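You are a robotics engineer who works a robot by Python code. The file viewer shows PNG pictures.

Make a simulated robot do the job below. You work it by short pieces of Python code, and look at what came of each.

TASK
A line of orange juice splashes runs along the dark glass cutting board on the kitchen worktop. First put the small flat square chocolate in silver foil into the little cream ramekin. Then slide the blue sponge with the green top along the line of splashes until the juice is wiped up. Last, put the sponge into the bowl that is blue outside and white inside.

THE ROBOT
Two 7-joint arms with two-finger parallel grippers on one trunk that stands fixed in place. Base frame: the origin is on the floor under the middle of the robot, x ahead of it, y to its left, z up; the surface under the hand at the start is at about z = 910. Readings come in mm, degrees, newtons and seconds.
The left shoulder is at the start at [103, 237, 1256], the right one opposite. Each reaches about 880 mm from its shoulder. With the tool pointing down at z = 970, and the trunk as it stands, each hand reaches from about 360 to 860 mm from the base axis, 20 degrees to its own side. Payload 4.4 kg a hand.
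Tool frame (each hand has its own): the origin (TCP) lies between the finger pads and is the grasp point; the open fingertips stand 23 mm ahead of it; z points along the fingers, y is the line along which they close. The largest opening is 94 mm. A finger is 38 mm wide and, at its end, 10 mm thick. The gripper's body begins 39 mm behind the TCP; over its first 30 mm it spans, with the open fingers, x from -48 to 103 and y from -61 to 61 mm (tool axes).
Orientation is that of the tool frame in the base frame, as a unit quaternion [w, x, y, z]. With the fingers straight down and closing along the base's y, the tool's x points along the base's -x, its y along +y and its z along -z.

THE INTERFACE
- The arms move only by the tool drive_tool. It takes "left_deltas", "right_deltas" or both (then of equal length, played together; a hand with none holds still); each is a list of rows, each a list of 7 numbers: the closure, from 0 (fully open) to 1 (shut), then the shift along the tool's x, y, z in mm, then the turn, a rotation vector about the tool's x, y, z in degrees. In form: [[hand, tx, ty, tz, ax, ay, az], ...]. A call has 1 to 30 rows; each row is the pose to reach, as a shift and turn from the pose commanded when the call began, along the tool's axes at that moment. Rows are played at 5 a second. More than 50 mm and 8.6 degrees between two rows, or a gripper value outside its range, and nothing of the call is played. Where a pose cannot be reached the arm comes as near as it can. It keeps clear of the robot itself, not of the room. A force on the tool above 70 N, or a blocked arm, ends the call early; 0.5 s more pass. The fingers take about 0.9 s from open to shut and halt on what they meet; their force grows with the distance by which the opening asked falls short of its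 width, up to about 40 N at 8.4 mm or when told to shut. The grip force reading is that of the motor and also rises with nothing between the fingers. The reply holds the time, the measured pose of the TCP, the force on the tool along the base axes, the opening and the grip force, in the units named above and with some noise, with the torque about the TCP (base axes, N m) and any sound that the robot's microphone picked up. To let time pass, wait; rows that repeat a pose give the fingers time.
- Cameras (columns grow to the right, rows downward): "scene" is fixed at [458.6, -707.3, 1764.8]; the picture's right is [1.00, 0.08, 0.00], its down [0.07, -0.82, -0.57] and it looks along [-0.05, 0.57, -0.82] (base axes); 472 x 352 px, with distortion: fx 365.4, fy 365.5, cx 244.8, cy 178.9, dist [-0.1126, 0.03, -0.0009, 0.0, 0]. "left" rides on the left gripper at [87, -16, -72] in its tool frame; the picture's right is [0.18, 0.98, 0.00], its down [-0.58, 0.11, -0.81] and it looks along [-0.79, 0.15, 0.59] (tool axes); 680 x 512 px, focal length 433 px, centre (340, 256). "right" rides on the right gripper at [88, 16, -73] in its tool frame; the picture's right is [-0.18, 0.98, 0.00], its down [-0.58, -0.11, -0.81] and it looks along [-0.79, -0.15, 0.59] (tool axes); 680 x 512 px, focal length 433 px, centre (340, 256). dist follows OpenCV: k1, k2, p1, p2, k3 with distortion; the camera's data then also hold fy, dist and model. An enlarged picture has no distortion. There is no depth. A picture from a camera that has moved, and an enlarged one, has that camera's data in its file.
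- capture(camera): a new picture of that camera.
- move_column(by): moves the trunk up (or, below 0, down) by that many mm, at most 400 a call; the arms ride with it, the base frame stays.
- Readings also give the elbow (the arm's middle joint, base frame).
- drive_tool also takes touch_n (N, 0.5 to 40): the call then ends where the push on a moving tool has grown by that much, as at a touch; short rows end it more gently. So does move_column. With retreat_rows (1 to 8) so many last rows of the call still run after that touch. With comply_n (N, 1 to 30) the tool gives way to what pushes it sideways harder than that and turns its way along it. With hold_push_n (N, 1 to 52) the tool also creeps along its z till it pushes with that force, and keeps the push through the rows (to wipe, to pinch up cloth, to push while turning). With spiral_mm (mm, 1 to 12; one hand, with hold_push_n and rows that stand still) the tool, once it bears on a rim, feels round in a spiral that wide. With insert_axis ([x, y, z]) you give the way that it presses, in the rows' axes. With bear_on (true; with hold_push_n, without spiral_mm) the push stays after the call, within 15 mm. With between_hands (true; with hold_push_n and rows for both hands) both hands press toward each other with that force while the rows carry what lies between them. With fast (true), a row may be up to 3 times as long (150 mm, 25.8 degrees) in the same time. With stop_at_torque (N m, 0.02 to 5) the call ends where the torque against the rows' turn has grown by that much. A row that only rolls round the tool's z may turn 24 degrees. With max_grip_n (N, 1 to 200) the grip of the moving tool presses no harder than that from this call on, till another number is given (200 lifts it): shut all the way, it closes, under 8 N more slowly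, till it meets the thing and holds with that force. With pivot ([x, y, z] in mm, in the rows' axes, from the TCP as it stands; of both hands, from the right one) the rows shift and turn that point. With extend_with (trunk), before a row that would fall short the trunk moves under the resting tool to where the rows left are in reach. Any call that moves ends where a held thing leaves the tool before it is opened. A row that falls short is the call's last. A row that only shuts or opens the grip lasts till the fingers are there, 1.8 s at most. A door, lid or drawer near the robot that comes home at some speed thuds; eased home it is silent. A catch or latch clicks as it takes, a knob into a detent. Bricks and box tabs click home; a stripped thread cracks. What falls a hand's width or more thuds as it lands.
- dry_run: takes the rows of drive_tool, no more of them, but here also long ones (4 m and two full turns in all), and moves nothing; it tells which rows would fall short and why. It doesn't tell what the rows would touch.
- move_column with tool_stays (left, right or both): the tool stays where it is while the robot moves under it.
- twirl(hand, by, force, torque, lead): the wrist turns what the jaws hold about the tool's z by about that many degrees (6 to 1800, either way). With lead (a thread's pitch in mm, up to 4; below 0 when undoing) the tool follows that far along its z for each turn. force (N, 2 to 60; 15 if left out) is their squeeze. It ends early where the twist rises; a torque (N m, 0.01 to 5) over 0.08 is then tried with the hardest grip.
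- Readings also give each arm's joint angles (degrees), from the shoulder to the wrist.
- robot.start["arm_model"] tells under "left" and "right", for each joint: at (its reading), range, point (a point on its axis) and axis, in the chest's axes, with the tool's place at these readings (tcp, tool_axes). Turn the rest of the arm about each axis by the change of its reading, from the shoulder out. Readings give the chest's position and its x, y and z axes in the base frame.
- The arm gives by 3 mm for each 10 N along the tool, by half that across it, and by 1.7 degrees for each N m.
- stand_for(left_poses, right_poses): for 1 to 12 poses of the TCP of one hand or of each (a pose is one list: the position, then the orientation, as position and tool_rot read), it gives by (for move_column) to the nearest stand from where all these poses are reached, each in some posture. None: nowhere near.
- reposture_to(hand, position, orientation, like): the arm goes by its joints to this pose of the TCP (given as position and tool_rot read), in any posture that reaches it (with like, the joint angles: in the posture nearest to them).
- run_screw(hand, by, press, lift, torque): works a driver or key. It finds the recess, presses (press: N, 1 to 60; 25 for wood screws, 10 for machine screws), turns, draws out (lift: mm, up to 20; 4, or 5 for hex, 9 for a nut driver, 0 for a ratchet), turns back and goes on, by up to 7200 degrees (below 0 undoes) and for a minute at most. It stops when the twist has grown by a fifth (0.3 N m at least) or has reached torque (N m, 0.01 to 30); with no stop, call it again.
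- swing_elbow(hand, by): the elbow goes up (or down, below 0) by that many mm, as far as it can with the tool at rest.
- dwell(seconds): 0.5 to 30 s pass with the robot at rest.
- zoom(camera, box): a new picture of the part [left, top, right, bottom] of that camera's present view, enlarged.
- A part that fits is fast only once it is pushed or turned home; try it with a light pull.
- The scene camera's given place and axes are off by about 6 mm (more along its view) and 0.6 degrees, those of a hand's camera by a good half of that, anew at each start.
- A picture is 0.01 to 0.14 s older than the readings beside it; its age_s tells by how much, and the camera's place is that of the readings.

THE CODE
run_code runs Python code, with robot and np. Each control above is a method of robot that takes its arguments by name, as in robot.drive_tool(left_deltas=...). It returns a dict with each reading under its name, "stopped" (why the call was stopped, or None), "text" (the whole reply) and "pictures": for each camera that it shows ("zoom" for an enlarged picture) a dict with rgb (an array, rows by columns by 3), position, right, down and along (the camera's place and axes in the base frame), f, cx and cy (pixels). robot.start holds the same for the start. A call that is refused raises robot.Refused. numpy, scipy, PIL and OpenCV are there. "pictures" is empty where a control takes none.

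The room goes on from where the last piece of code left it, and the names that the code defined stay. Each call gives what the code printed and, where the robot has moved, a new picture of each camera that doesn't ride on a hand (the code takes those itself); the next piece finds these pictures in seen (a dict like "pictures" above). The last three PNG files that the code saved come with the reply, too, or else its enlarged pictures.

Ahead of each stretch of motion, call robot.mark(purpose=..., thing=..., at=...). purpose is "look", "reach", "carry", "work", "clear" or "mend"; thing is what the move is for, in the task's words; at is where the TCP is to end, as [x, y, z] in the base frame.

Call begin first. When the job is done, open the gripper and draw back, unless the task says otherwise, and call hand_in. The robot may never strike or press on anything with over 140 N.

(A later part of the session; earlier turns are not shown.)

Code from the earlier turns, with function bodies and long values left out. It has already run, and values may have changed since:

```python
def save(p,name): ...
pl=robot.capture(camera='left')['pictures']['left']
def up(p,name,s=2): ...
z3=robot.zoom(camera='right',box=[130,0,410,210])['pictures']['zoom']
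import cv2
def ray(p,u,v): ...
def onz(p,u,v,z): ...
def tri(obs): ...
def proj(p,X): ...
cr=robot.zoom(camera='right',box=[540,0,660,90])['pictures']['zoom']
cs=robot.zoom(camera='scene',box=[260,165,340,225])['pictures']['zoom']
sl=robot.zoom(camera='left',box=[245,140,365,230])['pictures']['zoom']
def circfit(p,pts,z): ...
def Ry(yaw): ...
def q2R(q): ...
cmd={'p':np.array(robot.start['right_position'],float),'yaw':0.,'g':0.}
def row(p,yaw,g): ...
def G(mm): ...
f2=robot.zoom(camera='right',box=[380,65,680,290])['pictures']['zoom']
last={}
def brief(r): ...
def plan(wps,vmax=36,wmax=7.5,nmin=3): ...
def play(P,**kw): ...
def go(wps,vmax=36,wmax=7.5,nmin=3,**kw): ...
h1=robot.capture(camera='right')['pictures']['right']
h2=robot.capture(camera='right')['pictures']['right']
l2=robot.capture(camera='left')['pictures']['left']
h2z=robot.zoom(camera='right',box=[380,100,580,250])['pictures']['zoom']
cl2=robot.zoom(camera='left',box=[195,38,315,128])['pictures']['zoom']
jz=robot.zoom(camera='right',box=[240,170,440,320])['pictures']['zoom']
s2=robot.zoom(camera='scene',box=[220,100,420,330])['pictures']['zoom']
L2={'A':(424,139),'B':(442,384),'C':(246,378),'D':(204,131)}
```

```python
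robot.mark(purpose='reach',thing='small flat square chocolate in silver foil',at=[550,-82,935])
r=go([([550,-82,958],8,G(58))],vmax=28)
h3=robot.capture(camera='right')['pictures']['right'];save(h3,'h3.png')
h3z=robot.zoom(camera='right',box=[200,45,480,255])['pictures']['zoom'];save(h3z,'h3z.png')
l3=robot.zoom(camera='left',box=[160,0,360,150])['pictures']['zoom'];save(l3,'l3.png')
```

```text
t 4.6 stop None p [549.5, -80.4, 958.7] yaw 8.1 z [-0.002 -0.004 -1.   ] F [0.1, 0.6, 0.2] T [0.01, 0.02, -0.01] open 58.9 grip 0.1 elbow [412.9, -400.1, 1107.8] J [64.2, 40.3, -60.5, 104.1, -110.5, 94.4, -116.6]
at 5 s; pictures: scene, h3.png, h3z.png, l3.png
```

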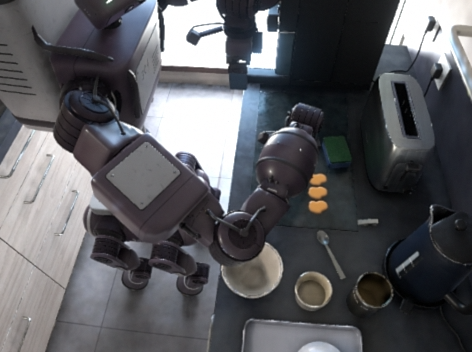

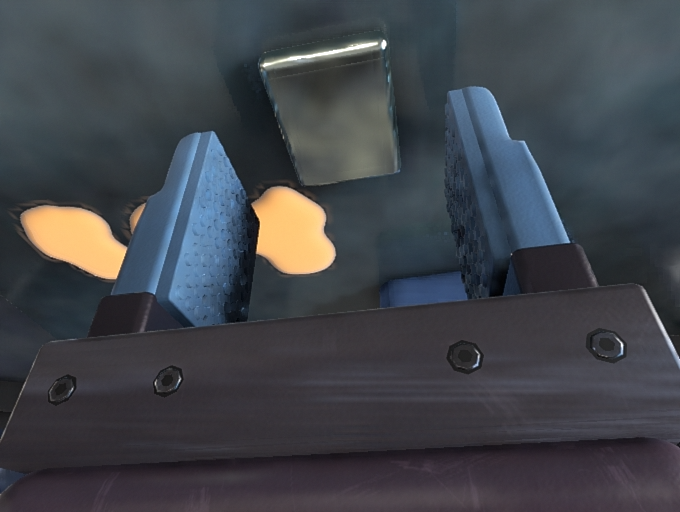

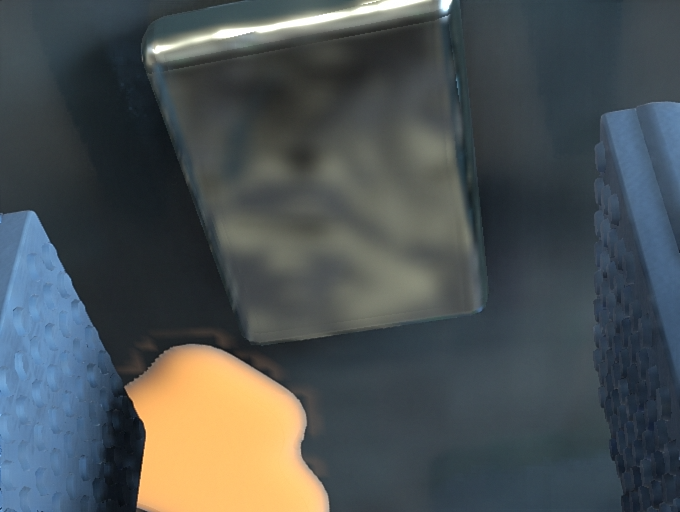

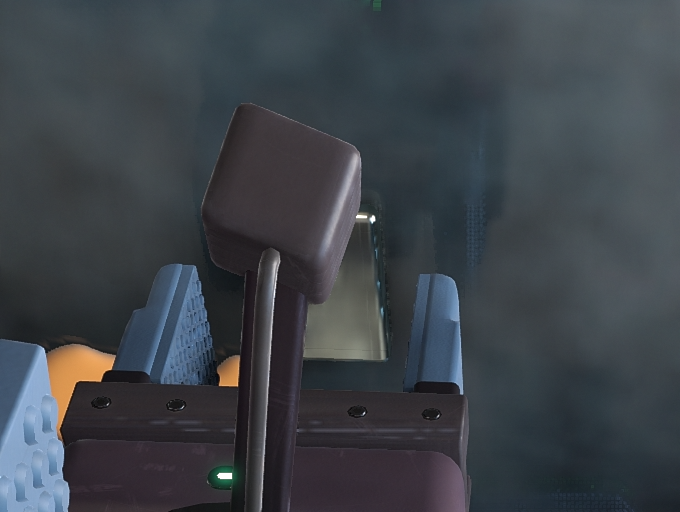

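```python
H={'A':(388,43),'B':(401,173),'C':(302,187),'D':(259,66)}
for z in (914,917,920):
    Q={k:onz(h3,*v,z) for k,v in H.items()}
    c=np.mean(list(Q.values()),0);d=(Q['B']-Q['A']+Q['C']-Q['D'])/2;e=(Q['A']-Q['D']+Q['B']-Q['C'])/2
    print(z,c.round(1),np.linalg.norm(d),np.degrees(np.arctan2(d[1],d[0])),np.linalg.norm(e),np.degrees(np.arctan2(e[1],e[0]))-90)
print(tri([(h3z,250,344),(h2z,122,413)]),tri([(h3z,250,344),(cl2,246,378)]),tri([(h3,384,45),(h2z,544,183)]))
```

```text
914 [549.7 -81.9 914. ] 49.236250316686814 8.302956316255612 37.47026889220546 8.46751061304441
917 [547.5 -81.8 917. ] 47.99395636420521 8.302956316255614 36.524845791476984 8.467510613044368
920 [545.3 -81.7 920. ] 46.751662411723615 8.302956316255615 35.579422690748494 8.46751061304434
(array([574.4, -96.2, 915.7]), [0.4, 0.4]) (array([585.4, -97.2, 905. ]), [0.7, 0.7]) (array([522.5, -68. , 914.2]), [0.6, 0.6])
at 5 s; pictures: none, as the robot has not moved
```

```python
robot.mark(purpose='reach',thing='small flat square chocolate in silver foil',at=[548,-82,935])
zs=[953,948,944,941,939,937.5,936,934.5,933,931.5,930,928.5]
P=np.array([[548 if i>1 else 549.3-0.7*i,-82.3,z,8.3,G(50)] for i,z in enumerate(zs)])
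r=play(P,touch_n=3)
h4=robot.capture(camera='right')['pictures']['right'];save(h4,'h4.png')
```

```text
t: 6.8
left_position: [387.6, -25.5, 1228.4]
left_tool_rot: [0.0, -0.001, 1.0, 0.0]
left_ft_force: [0.2, 0.1, -0.3]
left_ft_torque: [0.01, -0.03, 0.0]
left_opening: 94.5
left_finger_force: 0.0
left_joint angles: [103.5, 38.0, -60.9, 121.1, -71.7, 96.4, -72.5]
left_elbow: [460.9, 308.8, 1341.2]
right_position: [546.8, -81.8, 936.5]
right_tool_rot: [-0.001, -0.071, 0.997, -0.002]
right_ft_force: [-0.5, 0.2, 0.1]
right_ft_torque: [0.04, -0.01, 0.02]
right_opening: 49.9
right_finger_force: 0.1
right_joint angles: [62.7, 39.9, -62.0, 103.3, -112.3, 92.4, -117.1]
right_elbow: [408.5, -399.0, 1098.8]
right joints allow a turn about the tool's z of: [300.0, -60.0]
trunk travel left (down, up): [-244.0, 145.0]
chest position: [58.0, 0.1, 1235.0]
chest axes: [[0.9936, 0.0, -0.113], [0.0, 1.0, 0.0], [0.113, 0.0, 0.9936]]
stopped in row 9 (right hand): the force on the tool changed by as much as was asked; the commanded pose now lies on the row's line, as far along as the tool got
t 6.8 stop stopped in row 9 (right hand): the force on the tool changed by as much as was asked; the commanded pose now lies on the row's line, as far along as the tool got p [546.8, -81.8, 936.5] yaw 8.1 z [-0.002 -0.004 -1.   ] F [-0.5, 0.2, 0.1] T [0.04, -0.01, 0.02] open 49.9 grip 0.1 elbow [408.5, -399.0, 1098.8] J [62.7, 39.9, -62.0, 103.3, -112.3, 92.4, -117.1]
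at 7 s; pictures: scene, h4.png
```

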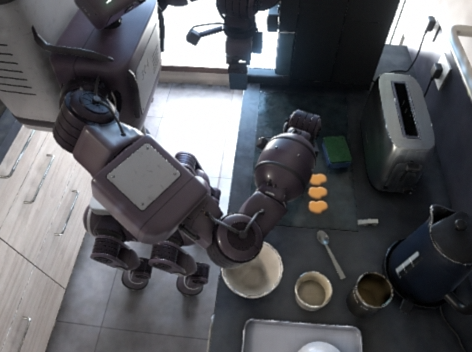

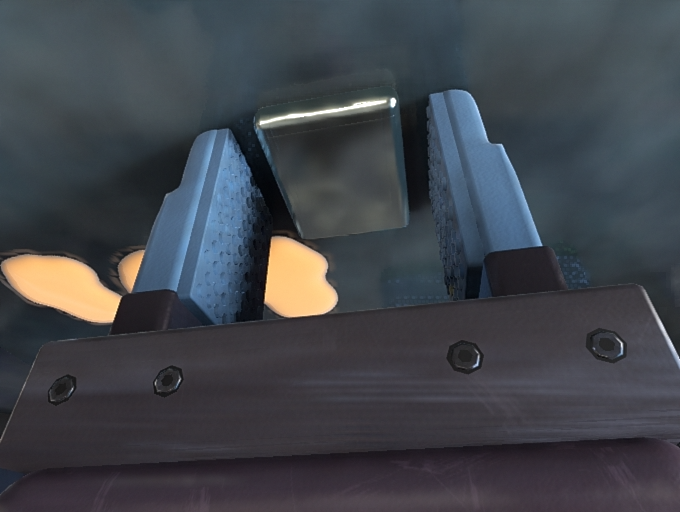

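```python
p=cmd['p'].copy()
r=play(np.array([[*p,cmd['yaw'],1.0]]),max_grip_n=12)
h5=robot.capture(camera='right')['pictures']['right'];save(h5,'h5.png')
rz=robot.zoom(camera='scene',box=[274,262,354,322])['pictures']['zoom'];up(rz,'rz.png')
```

```text
t 8.3 stop None p [546.8, -81.8, 936.6] yaw 8.1 z [-0.002 -0.004 -1.   ] F [-0.5, 0.4, 0.1] T [0.0, 0.03, 0.05] open 34.2 grip 7.9 elbow [408.5, -399.0, 1098.8] J [62.7, 39.9, -62.0, 103.3, -112.3, 92.4, -117.1]
at 8 s; pictures: scene, h5.png, rz.png
```

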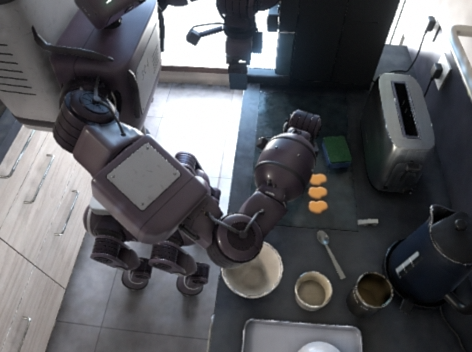

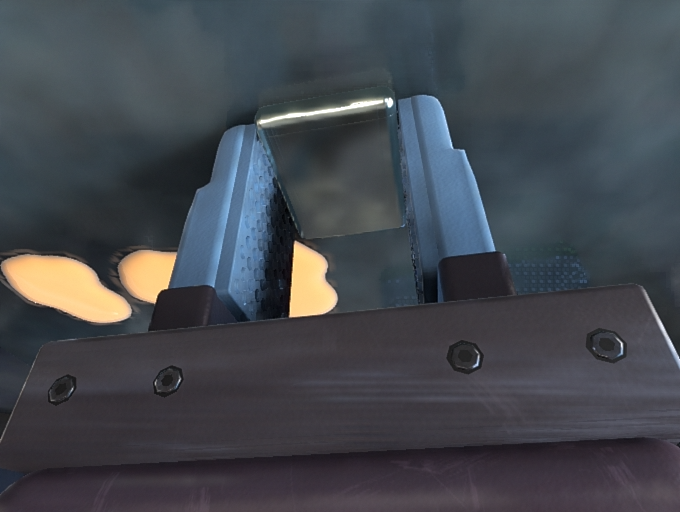

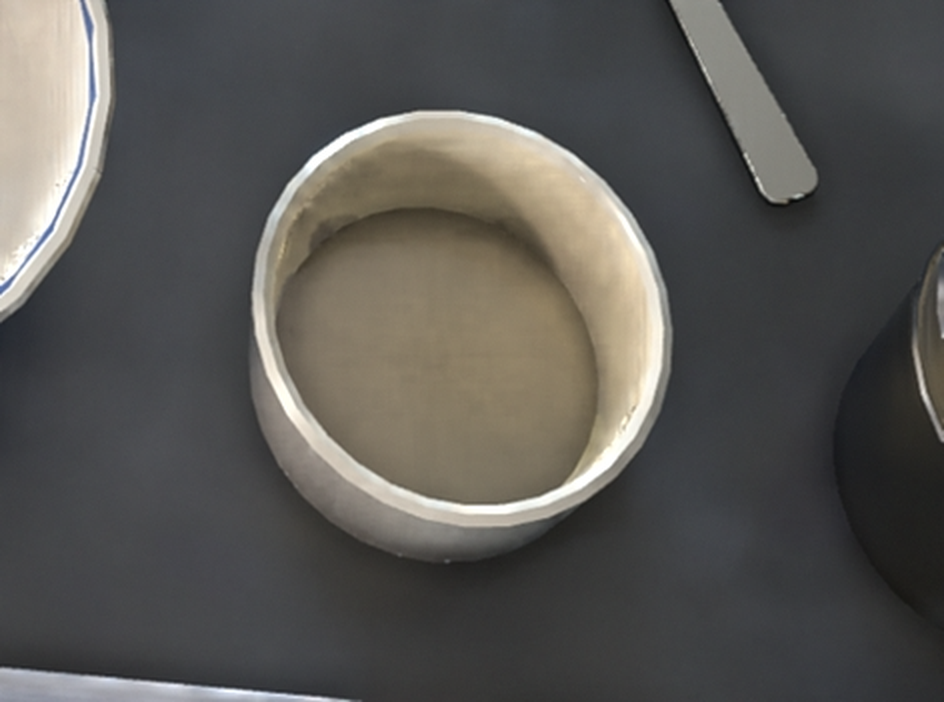

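```python
hh=lambda L:[(u/2,v/2) for u,v in L]
print('outer',circfit(rz,hh([(252,290),(430,111),(672,335),(490,527),(600,177),(300,440)]),953))
print('inner',circfit(rz,hh([(272,290),(435,126),(652,335),(490,505),(590,190),(312,420)]),953))
for z in (912,916,920): print('floor',z,circfit(rz,hh([(290,280),(340,230),(425,208),(520,240),(580,315),(597,390),(580,460)]),z))
r=last['r'];Rt=q2R(r['right_tool_rot']);Pt=np.array(r['right_position'])
def onx(p,u,v,x):
    o,d=ray(p,u,v);o=Rt.T@(o-Pt);d=Rt.T@d;return (o+d*(x-o[0])/d[0]).round(1)
for uv in [(399,100),(441,105),(453,149),(466,151),(494,251),(255,126),(222,135),(211,184),(197,189),(170,287),(503,253),(156,291)]: print(uv,onx(h5,*uv,20))
```

```text
outer (array([ 592.4, -435.3]), np.float64(42.3))
inner (array([ 592.4, -434.8]), np.float64(38.4))
floor 912 (array([ 593.3, -433.4]), np.float64(34.1))
floor 916 (array([ 592.7, -434.7]), np.float64(33.9))
floor 920 (array([ 592., -436.]), np.float64(33.8))
(399, 100) [20.  18.9 24.2]
(441, 105) [20.  28.9 19.4]
(453, 149) [20.  29.2  2.8]
(466, 151) [20.  31.9  1.5]
(494, 251) [ 20.   32.2 -26.3]
(255, 126) [ 20.  -19.8  23. ]
(222, 135) [ 20.  -29.   21.4]
(211, 184) [ 20.  -28.7   2.6]
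(197, 189) [ 20.  -32.1   1.5]
(170, 287) [ 20.  -32.2 -26.6]
(503, 253) [ 20.   33.7 -27. ]
(156, 291) [ 20.  -35.2 -27.2]
at 8 s; pictures: none, as the robot has not moved
```

```python
robot.mark(purpose='carry',thing='small flat square chocolate in silver foil',at=[591,-436,954])
r=go([([547,-86,965],8,1),([556,-150,1005],6,1),([585,-385,1012],1,1),([591,-436,988],0,1)],vmax=30)
h6=robot.capture(camera='right')['pictures']['right'];up(h6,'h6.png')
```

```text
t 12.0 stop None p [591.1, -436.5, 989.7] yaw -0.0 z [ 0.002 -0.006 -1.   ] F [0.6, -0.8, -0.5] T [0.01, 0.03, -0.03] open 34.2 grip 7.4 elbow [270.1, -570.4, 1190.6] J [50.6, 75.4, -48.5, 93.9, -97.3, 83.9, -151.8]
at 12 s; pictures: scene, h6.png
```

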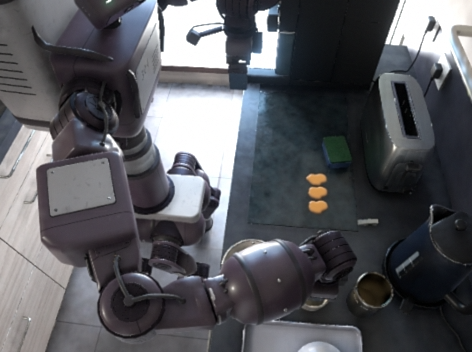

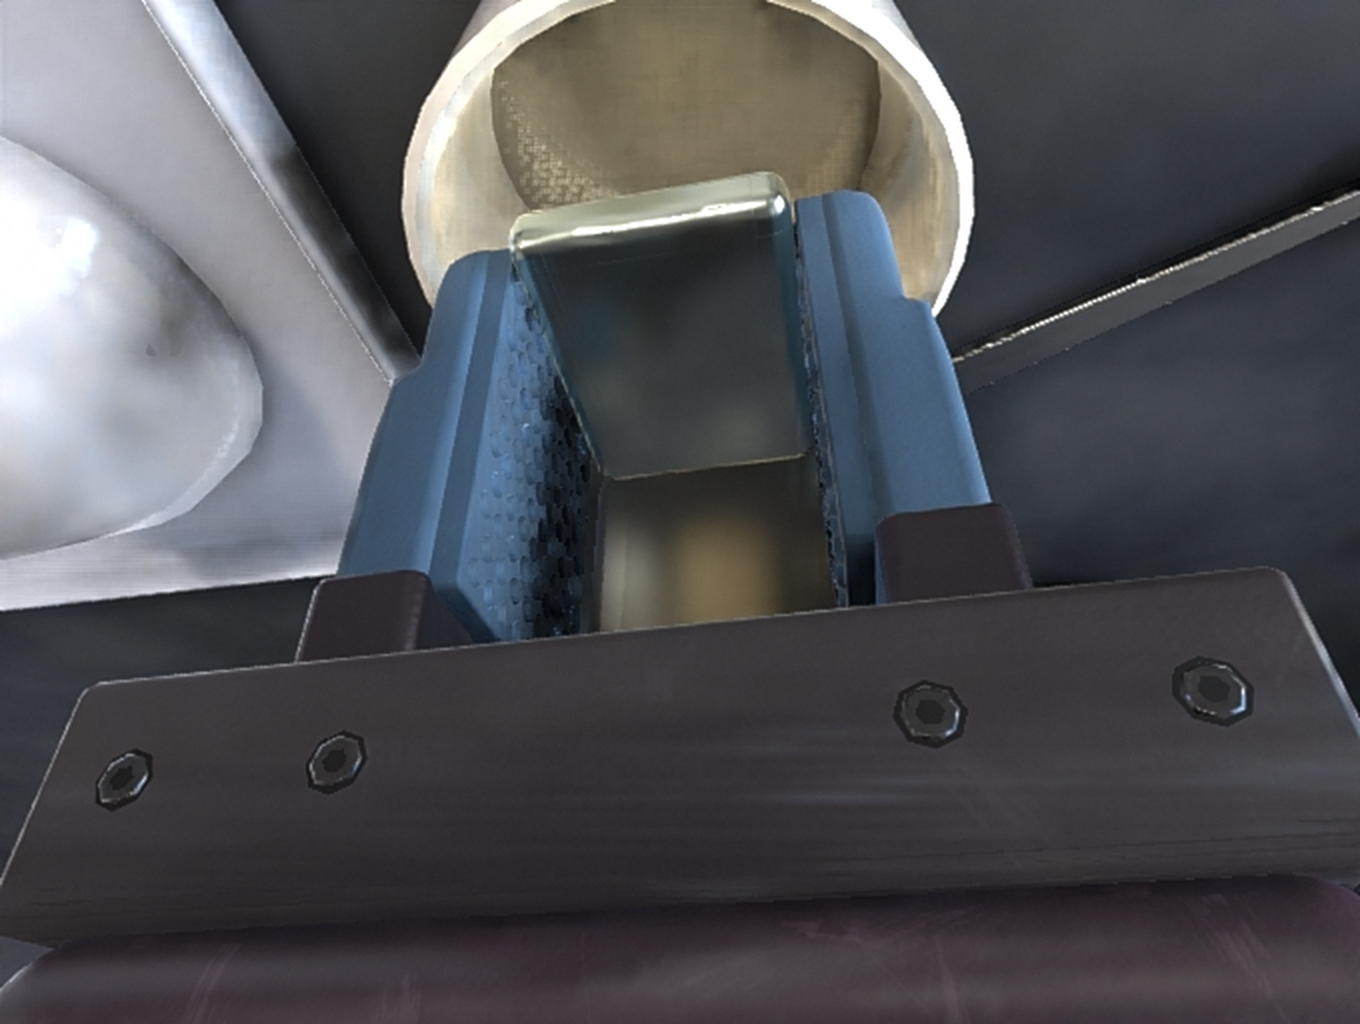

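```python
outer=hh([(430,303),(402,200),(420,110),(480,32),(915,42),(958,110),(974,190),(960,270),(940,312)])
inner=hh([(490,70),(525,40),(570,15),(610,2),(770,2),(830,25),(875,55),(920,105),(948,160)])
for z in (947,950,953,956,959):
    print(z,circfit(h6,outer,z),circfit(h6,inner,z),circfit(z3,[(271,395),(370,322),(481,410),(385,481)],z))
for z in (912,916,920): print('floor',z,circfit(h6,hh([(493,75),(495,130),(508,175),(525,205),(879,70),(879,120),(866,180)]),z))
```

```text
947 (array([ 591.5, -435.5]), np.float64(44.5)) (array([ 593.4, -435.7]), np.float64(41.9)) (array([ 594.5, -439.9]), np.float64(42.8))
950 (array([ 589.3, -435.1]), np.float64(43.4)) (array([ 591.1, -435.3]), np.float64(40.8)) (array([ 591.9, -438.9]), np.float64(42.4))
953 (array([ 587. , -434.7]), np.float64(42.2)) (array([ 588.8, -434.9]), np.float64(39.7)) (array([ 589.4, -437.9]), np.float64(42.0))
956 (array([ 584.7, -434.3]), np.float64(41.1)) (array([ 586.4, -434.5]), np.float64(38.6)) (array([ 586.8, -436.9]), np.float64(41.6))
959 (array([ 582.4, -433.9]), np.float64(39.9)) (array([ 584.1, -434.1]), np.float64(37.6)) (array([ 584.2, -435.9]), np.float64(41.2))
floor 912 (array([ 591. , -435.5]), np.float64(35.3))
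floor 916 (array([ 588.7, -435.1]), np.float64(34.4))
floor 920 (array([ 586.4, -434.7]), np.float64(33.4))
at 12 s; pictures: none, as the robot has not moved
```

```python
robot.mark(purpose='carry',thing='small flat square chocolate in silver foil',at=[588.5,-434.6,951])
P=np.array([[590,-435.3,984,0,1],[589,-434.7,979,0,1]]+[[588.6,-434.5,z,0,1] for z in (974,969,964,960,956,953,951)])
r=play(P,touch_n=2.5)
h7=robot.capture(camera='right')['pictures']['right'];up(h7,'h7.png')
```

```text
t: 14.4
left_position: [387.6, -25.4, 1228.4]
left_tool_rot: [0.0, -0.001, 1.0, 0.0]
left_ft_force: [0.4, -0.5, 0.2]
left_ft_torque: [-0.01, -0.03, 0.0]
left_opening: 94.5
left_finger_force: 0.1
left_joint angles: [103.5, 38.0, -60.9, 121.1, -71.8, 96.4, -72.6]
left_elbow: [460.9, 308.8, 1341.2]
right_position: [590.2, -434.1, 954.1]
right_tool_rot: [0.001, 0.0, 1.0, -0.002]
right_ft_force: [0.8, -1.2, 0.8]
right_ft_torque: [0.0, 0.01, 0.0]
right_opening: 34.2
right_finger_force: 7.4
right_joint angles: [48.6, 73.5, -49.8, 92.8, -99.5, 80.9, -151.8]
right_elbow: [275.8, -569.9, 1176.0]
right joints allow a turn about the tool's z of: [340.0, -20.0]
trunk travel left (down, up): [-244.0, 145.0]
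chest position: [57.8, 0.2, 1235.2]
chest axes: [[0.9936, 0.0, -0.1127], [0.0, 1.0, -0.0001], [0.1127, 0.0001, 0.9936]]
stopped in row 9 (right hand): the force on the tool changed by as much as was asked; the commanded pose now lies on the row's line, as far along as the tool got
t 14.4 stop stopped in row 9 (right hand): the force on the tool changed by as much as was asked; the commanded pose now lies on the row's line, as far along as the tool got p [590.2, -434.1, 954.1] yaw -0.0 z [ 0.002 -0.004 -1.   ] F [0.8, -1.2, 0.8] T [0.0, 0.01, 0.0] open 34.2 grip 7.4 elbow [275.8, -569.9, 1176.0] J [48.6, 73.5, -49.8, 92.8, -99.5, 80.9, -151.8]
at 14 s; pictures: scene, h7.png
```

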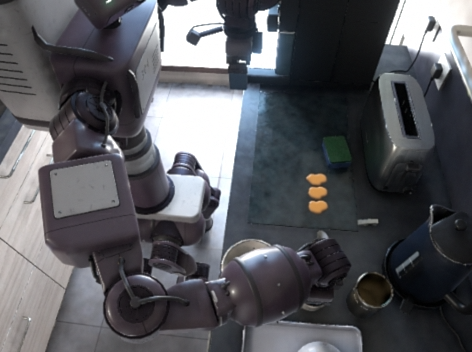

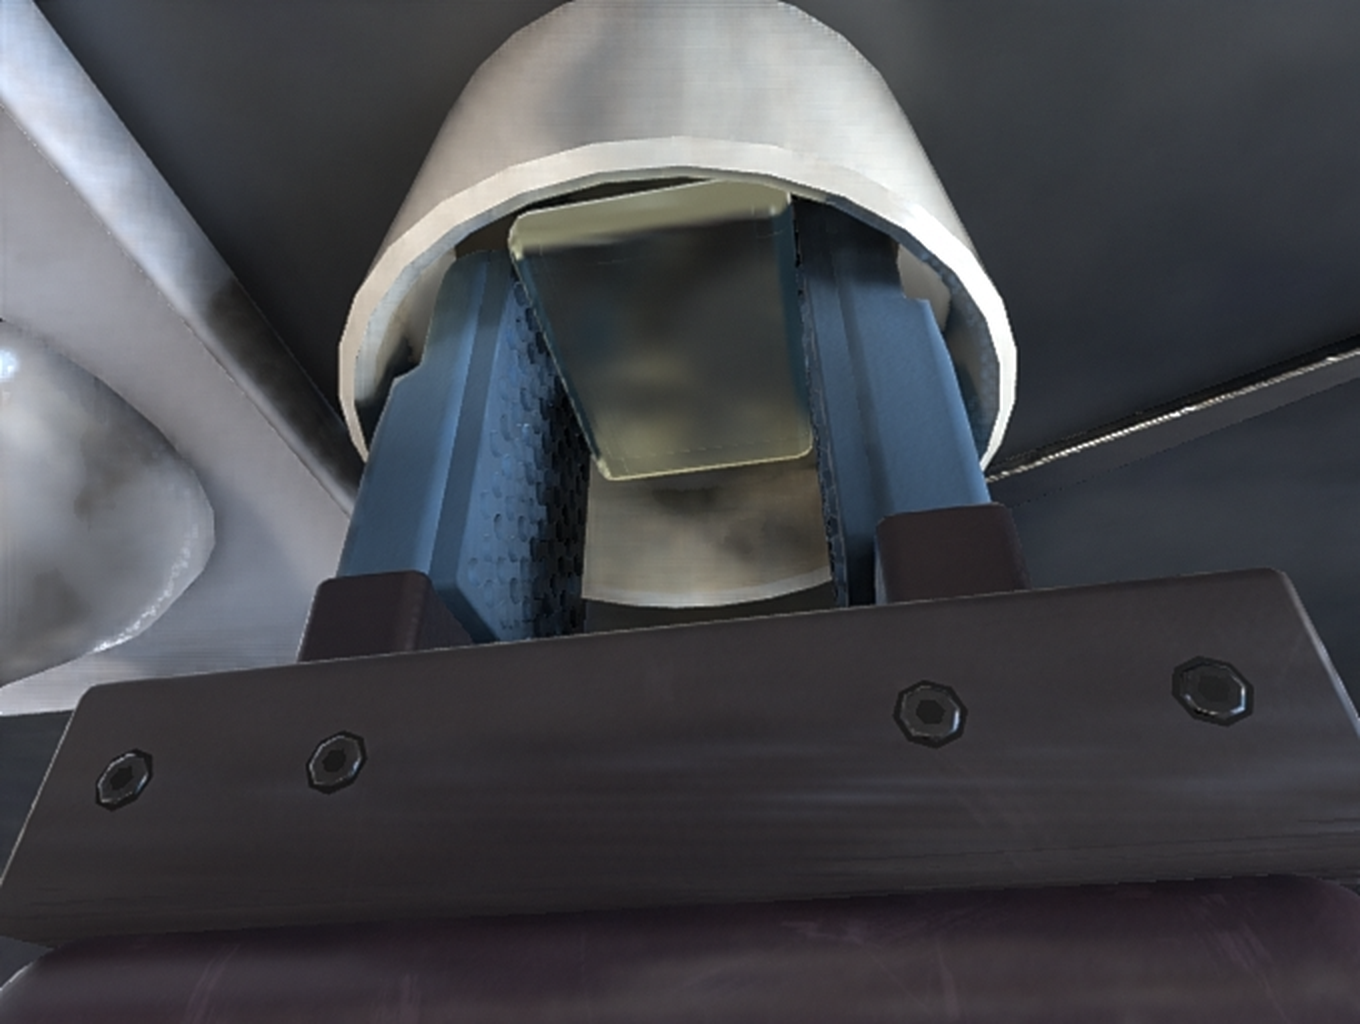

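```python
print(circfit(h7,hh([(362,455),(338,370),(380,255),(510,168),(690,136),(885,180),(1005,300),(1015,400),(985,468),(700,607)]),953))
robot.mark(purpose='clear',thing='small flat square chocolate in silver foil',at=[588.8,-434.5,956.5])
r=play(np.array([[588.8,-434.5,956.5,0,G(38.5)]]))
h8=robot.capture(camera='right')['pictures']['right'];up(h8,'h8.png')
```

```text
(array([ 587.2, -434.3]), np.float64(42.9))
t 15.1 stop None p [588.7, -435.0, 955.3] yaw -0.0 z [ 0.002 -0.006 -1.   ] F [0.5, 0.8, -0.4] T [-0.03, -0.05, 0.01] open 37.4 grip 0.0 elbow [275.6, -571.1, 1177.5] J [48.5, 73.8, -49.7, 93.3, -99.4, 81.0, -151.6]
at 15 s; pictures: scene, h8.png
```

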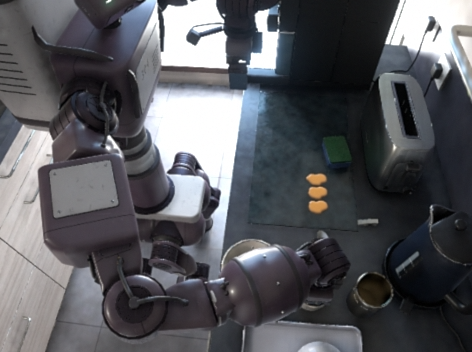

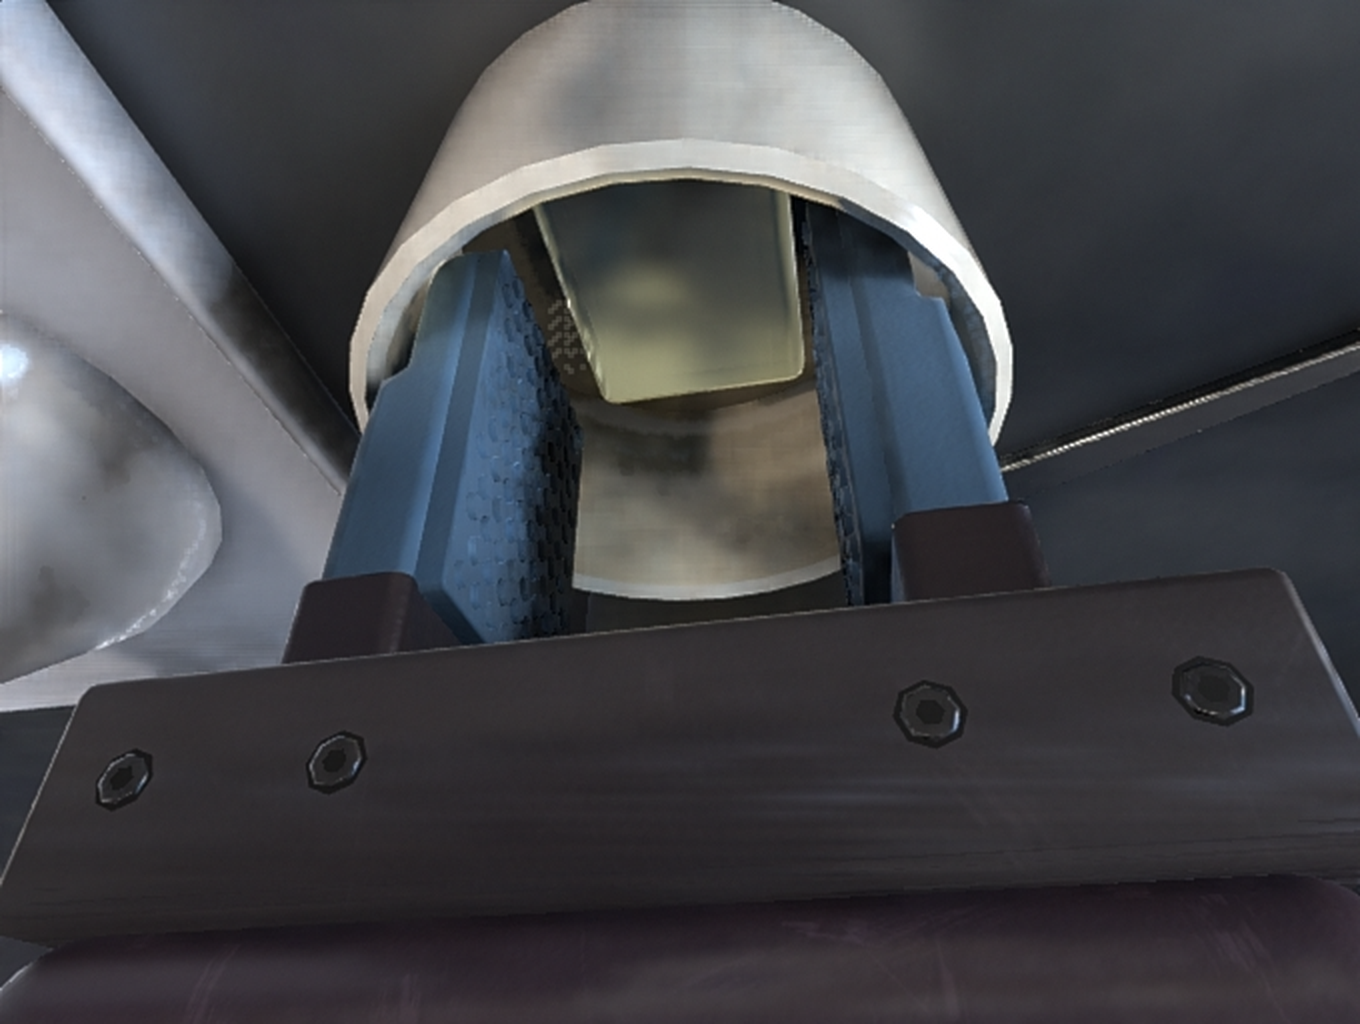

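```python
def green_c(p,z):
    hsv=cv2.cvtColor(np.asarray(p['rgb']).astype(np.uint8),cv2.COLOR_RGB2HSV)
    m=((hsv[...,0]>45)&(hsv[...,0]<80)&(hsv[...,1]>70)&(hsv[...,2]>40)).astype(np.uint8)
    n,lab,st,cen=cv2.connectedComponentsWithStats(m);i=1+np.argmax(st[1:,4]);return onz(p,*cen[i],z)
sl2=robot.zoom(camera='left',box=[245,140,365,230])['pictures']['zoom']
a,b=green_c(sl,943),green_c(sl2,943);print(a,b)
assert np.linalg.norm(a-b)<4
robot.mark(purpose='clear',thing='little cream ramekin',at=[588.8,-434.5,992])
r=play(np.array([[588.8,-434.5,z,0,G(38.5)] for z in (963,977,992)]))
P=plan([([590,-405,1018],-5,G(45)),([605,-200,1025],-50,G(85)),([645,-60,1012],-76,0),([666,-13,988],-79.5,0)],vmax=36)
d=robot.dry_run(right_deltas=[row(x[:3],x[3],x[4]) for x in P])['text'];print(len(P),d)
assert 'every row' in d
robot.mark(purpose='reach',thing='blue sponge with the green top',at=[666,-13,946])
r=play(P)
h9=robot.capture(camera='right')['pictures']['right'];up(h9,'h9.png')
l4=robot.capture(camera='left')['pictures']['left'];save(l4,'l4.png')
s3=robot.zoom(camera='scene',box=[220,60,460,330])['pictures']['zoom'];up(s3,'s3.png')
```

```text
[662.87736093 -13.06626056 943.        ] [662.85719248 -13.07111483 943.        ]
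t 16.3 stop None p [589.8, -435.3, 993.0] yaw -0.0 z [ 0.002 -0.004 -1.   ] F [-0.1, -0.2, -1.2] T [0.04, 0.01, 0.03] open 37.2 grip 0.1 elbow [271.9, -571.9, 1196.0] J [50.7, 75.7, -48.4, 94.6, -97.1, 84.0, -151.4]
16 every row is in reach
t 20.0 stop None p [665.7, -13.1, 989.8] yaw -79.6 z [ 0.002 -0.01  -1.   ] F [-1.3, -2.1, 6.1] T [-0.14, 0.06, -0.05] open 42.9 grip 0.1 elbow [455.2, -288.3, 1134.0] J [74.4, 25.0, -57.2, 73.3, -111.6, 95.7, -42.8]
at 22 s; pictures: scene, h9.png, l4.png, s3.png
```

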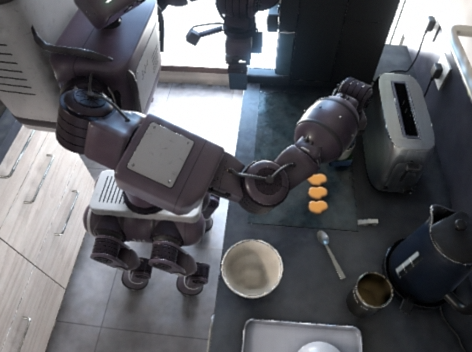

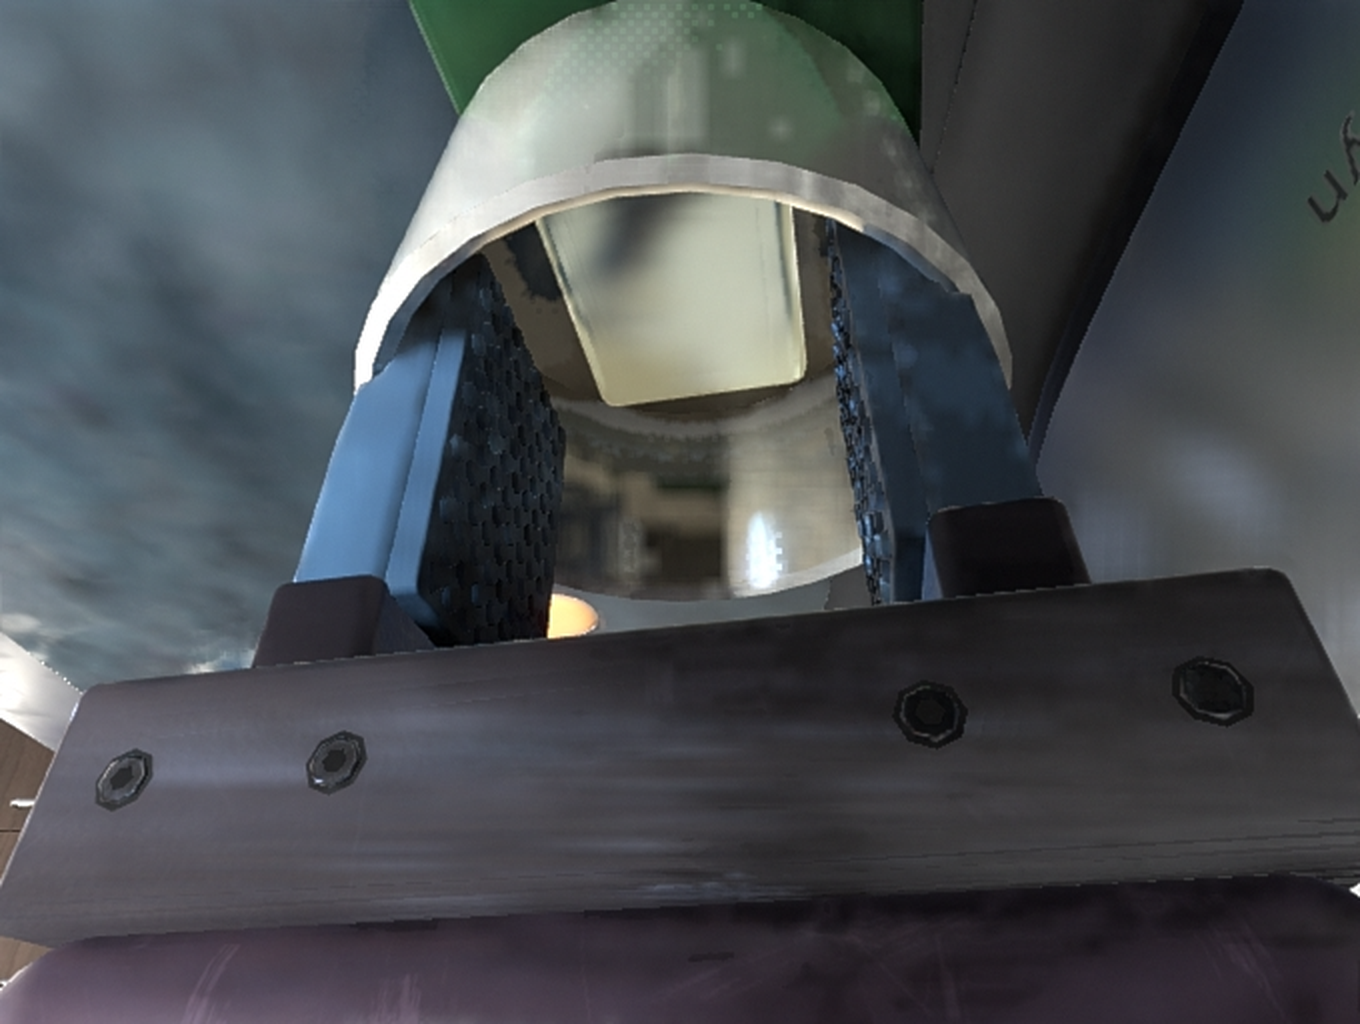

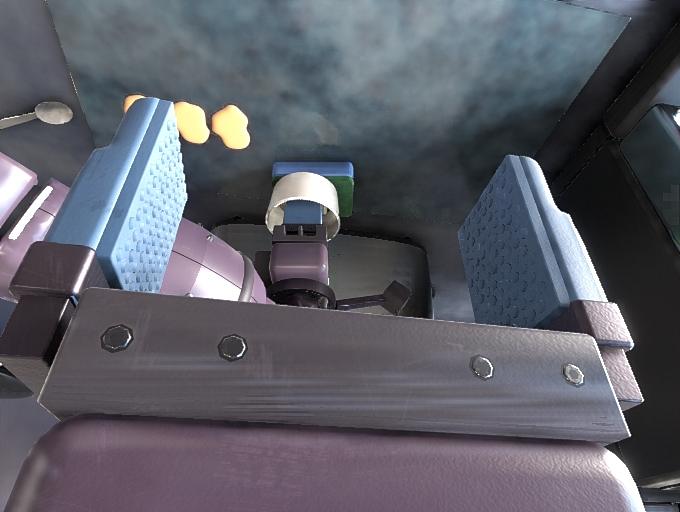

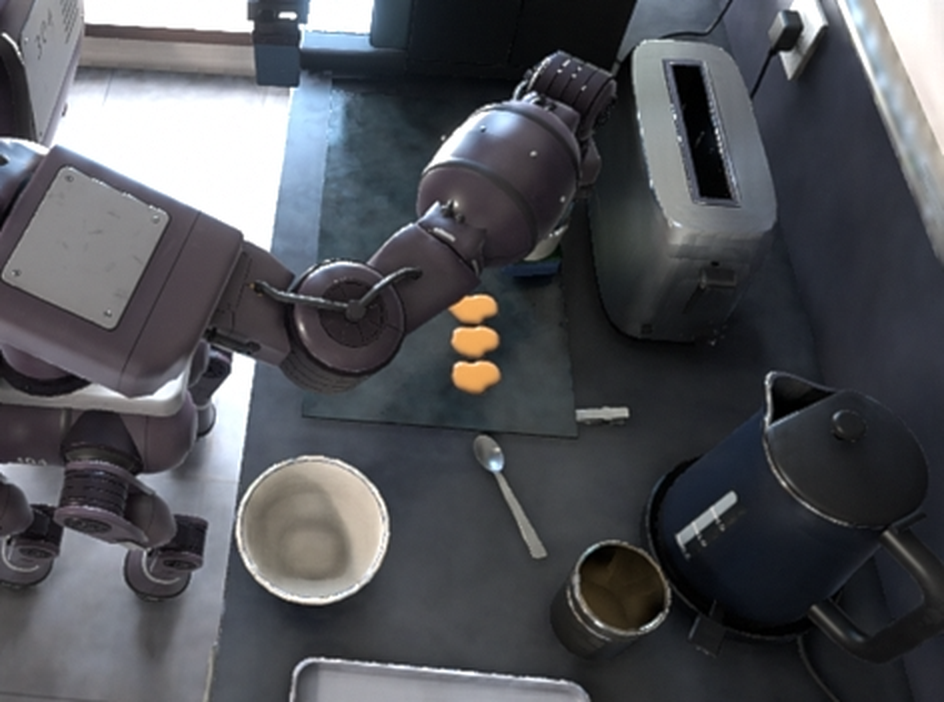

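```python
robot.mark(purpose='mend',thing='little cream ramekin',at=[588.5,-434.5,955.5])
r=go([([662,-20,1004],-79,0),([643,-65,1008],-74,0),([603,-210,1000],-42,0),([589,-400,992],-3,0),([588.3,-434.5,968],0,0)],vmax=30,wmax=6.5)
h10=robot.capture(camera='right')['pictures']['right'];save(h10,'h10.png')
sl3=robot.zoom(camera='left',box=[250,142,370,232])['pictures']['zoom'];save(sl3,'sl3.png')
```

```text
t 27.1 stop None p [586.6, -433.1, 969.2] yaw 0.0 z [ 0.     0.002 -1.   ] F [0.8, 0.0, -1.4] T [-0.02, 0.0, -0.02] open 43.7 grip 0.2 elbow [272.8, -567.4, 1187.8] J [50.9, 75.4, -52.0, 94.0, -97.0, 80.5, -151.2]
at 28 s; pictures: scene, h10.png, sl3.png
```

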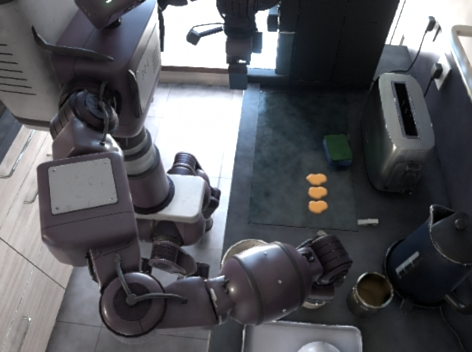

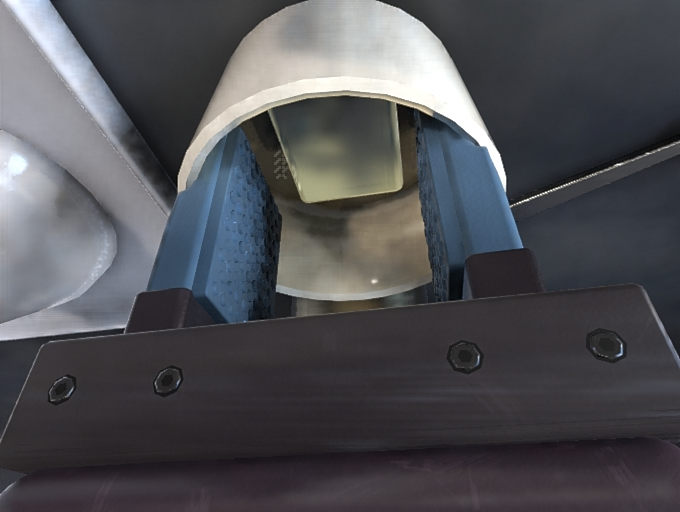

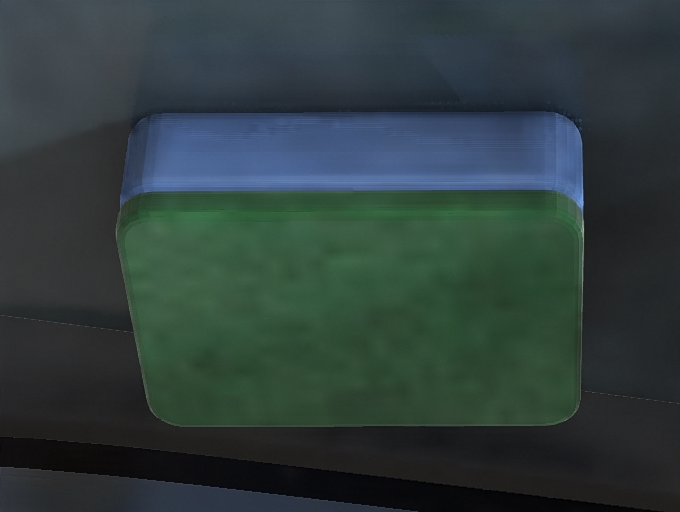

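```python
robot.mark(purpose='mend',thing='little cream ramekin',at=[588.8,-434.8,955])
r=play(np.array([[588.8,-434.8,z,0,0] for z in (964,960.5,958,956.5,955,953.5,952,950.5)]),touch_n=3)
if r['stopped'] and r['right_position'][2]<959:
    r=play(np.array([[*cmd['p'],0,G(26)]]))
h11=robot.capture(camera='right')['pictures']['right'];save(h11,'h11.png')
```

```text
t: 30.3
left_position: [387.6, -25.4, 1228.4]
left_tool_rot: [0.0, -0.001, 1.0, 0.0]
left_ft_force: [0.4, -0.1, 0.3]
left_ft_torque: [0.03, 0.0, 0.01]
left_opening: 94.5
left_finger_force: 0.1
left_joint angles: [103.4, 37.9, -60.9, 121.1, -71.8, 96.4, -72.6]
left_elbow: [463.7, 311.7, 1341.4]
right_position: [589.0, -432.5, 956.6]
right_tool_rot: [0.002, -0.001, 1.0, 0.001]
right_ft_force: [0.0, 0.1, 0.1]
right_ft_torque: [-0.04, -0.01, 0.0]
right_opening: 43.8
right_finger_force: 0.0
right_joint angles: [50.3, 74.6, -52.5, 93.2, -98.0, 79.4, -151.4]
right_elbow: [277.8, -569.4, 1186.3]
right joints allow a turn about the tool's z of: [340.0, -20.0]
trunk travel left (down, up): [-244.0, 144.0]
chest position: [57.8, 0.2, 1235.3]
chest axes: [[0.9937, 0.0, -0.1124], [0.0, 1.0, -0.0001], [0.1124, 0.0001, 0.9937]]
stopped in row 6 (right hand): the force on the tool changed by as much as was asked; the commanded pose now lies on the row's line, as far along as the tool got
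t 30.3 stop stopped in row 6 (right hand): the force on the tool changed by as much as was asked; the commanded pose now lies on the row's line, as far along as the tool got p [589.0, -432.5, 956.6] yaw 0.1 z [ 0.004  0.002 -1.   ] F [0.0, 0.1, 0.1] T [-0.04, -0.01, 0.0] open 43.8 grip 0.0 elbow [277.8, -569.4, 1186.3] J [50.3, 74.6, -52.5, 93.2, -98.0, 79.4, -151.4]
t 32.7 stop None p [589.3, -435.7, 956.2] yaw -0.1 z [ 0.  0. -1.] F [0.4, 0.5, 0.2] T [0.0, 0.0, 0.02] open 27.0 grip 0.0 elbow [275.0, -568.7, 1184.0] J [50.4, 74.6, -52.6, 93.1, -98.0, 79.7, -151.6]
at 33 s; pictures: scene, h11.png
```

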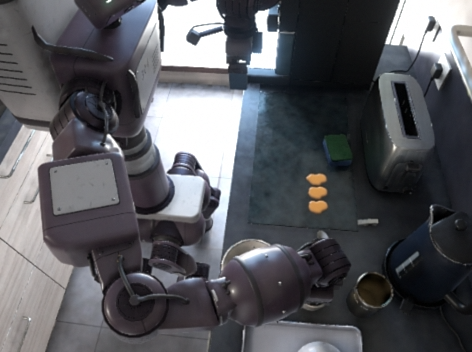

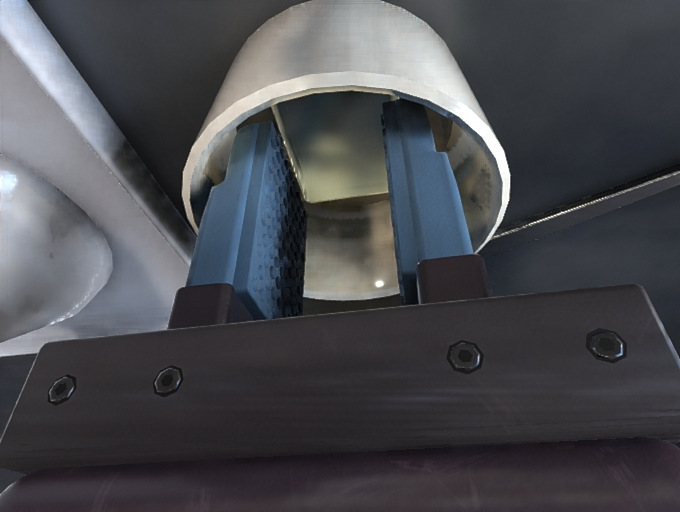

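```python
robot.mark(purpose='clear',thing='little cream ramekin',at=[589,-433,995])
r=play(np.array([[589,-433,z,0,G(26)] for z in (964,980,995)]))
h12=robot.capture(camera='right')['pictures']['right'];save(h12,'h12.png')
SL3={'a':(584,217),'b':(581,425),'c':(153,427),'d':(114,219)}
Q={k:onz(sl3,*v,943) for k,v in SL3.items()}
print(np.mean(list(Q.values()),0),[v.round(1) for v in Q.values()]);d=Q['a']-Q['d']+Q['b']-Q['c'];print(np.degrees(np.arctan2(d[1],d[0])))
```

```text
t 33.7 stop None p [587.8, -435.8, 994.9] yaw -0.0 z [ 0.002 -0.002 -1.   ] F [0.4, 0.0, 0.4] T [0.0, -0.04, 0.0] open 27.0 grip 0.1 elbow [274.6, -573.0, 1204.9] J [52.5, 76.9, -51.1, 94.8, -95.6, 82.9, -151.3]
[672.23997982  -4.44656516 943.        ] [array([632.9,  35.3, 943. ]), array([693.7,  47.6, 943. ]), array([711.7, -44.4, 943. ]), array([650.7, -56.3, 943. ])]
101.04179885535869
at 34 s; pictures: scene, h12.png
```

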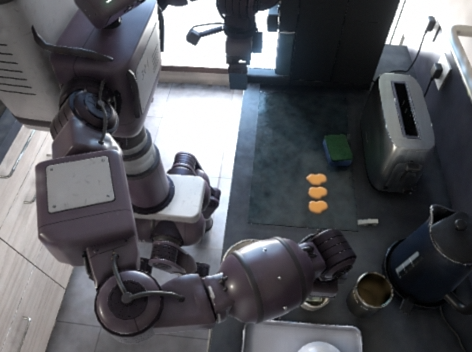

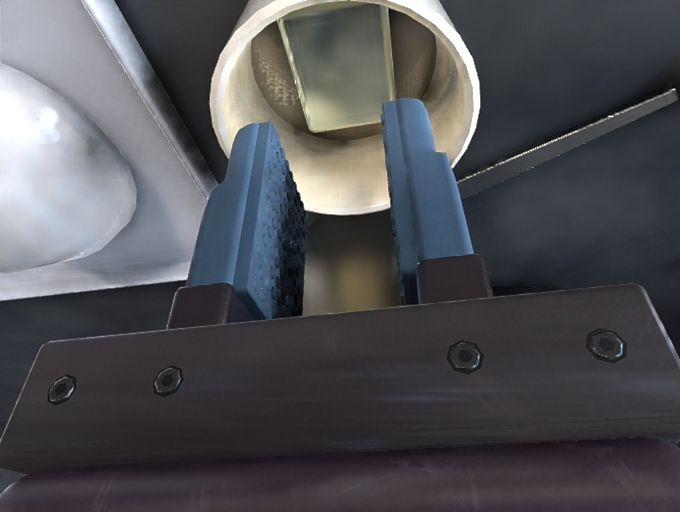

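```python
robot.mark(purpose='reach',thing='blue sponge with the green top',at=[669.5,-6,946])
r=go([([590,-400,1006],-6,G(36)),([605,-200,1015],-50,G(88)),([648,-55,1005],-76,0),([669.5,-6,980],-79,0)],vmax=36)
h13=robot.capture(camera='right')['pictures']['right'];up(h13,'h13.png')
l5=robot.zoom(camera='left',box=[190,130,450,325])['pictures']['zoom'];save(l5,'l5.png')
s4=robot.zoom(camera='scene',box=[220,60,460,330])['pictures']['zoom'];up(s4,'s4.png')
```

```text
t 37.0 stop None p [669.2, -8.0, 982.1] yaw -79.1 z [-0.001 -0.004 -1.   ] F [-0.1, 0.1, 0.3] T [-0.01, 0.01, -0.01] open 91.9 grip 0.1 elbow [458.0, -284.5, 1137.2] J [75.5, 24.7, -60.1, 71.5, -109.8, 92.9, -43.5]
at 37 s; pictures: scene, h13.png, l5.png, s4.png
```

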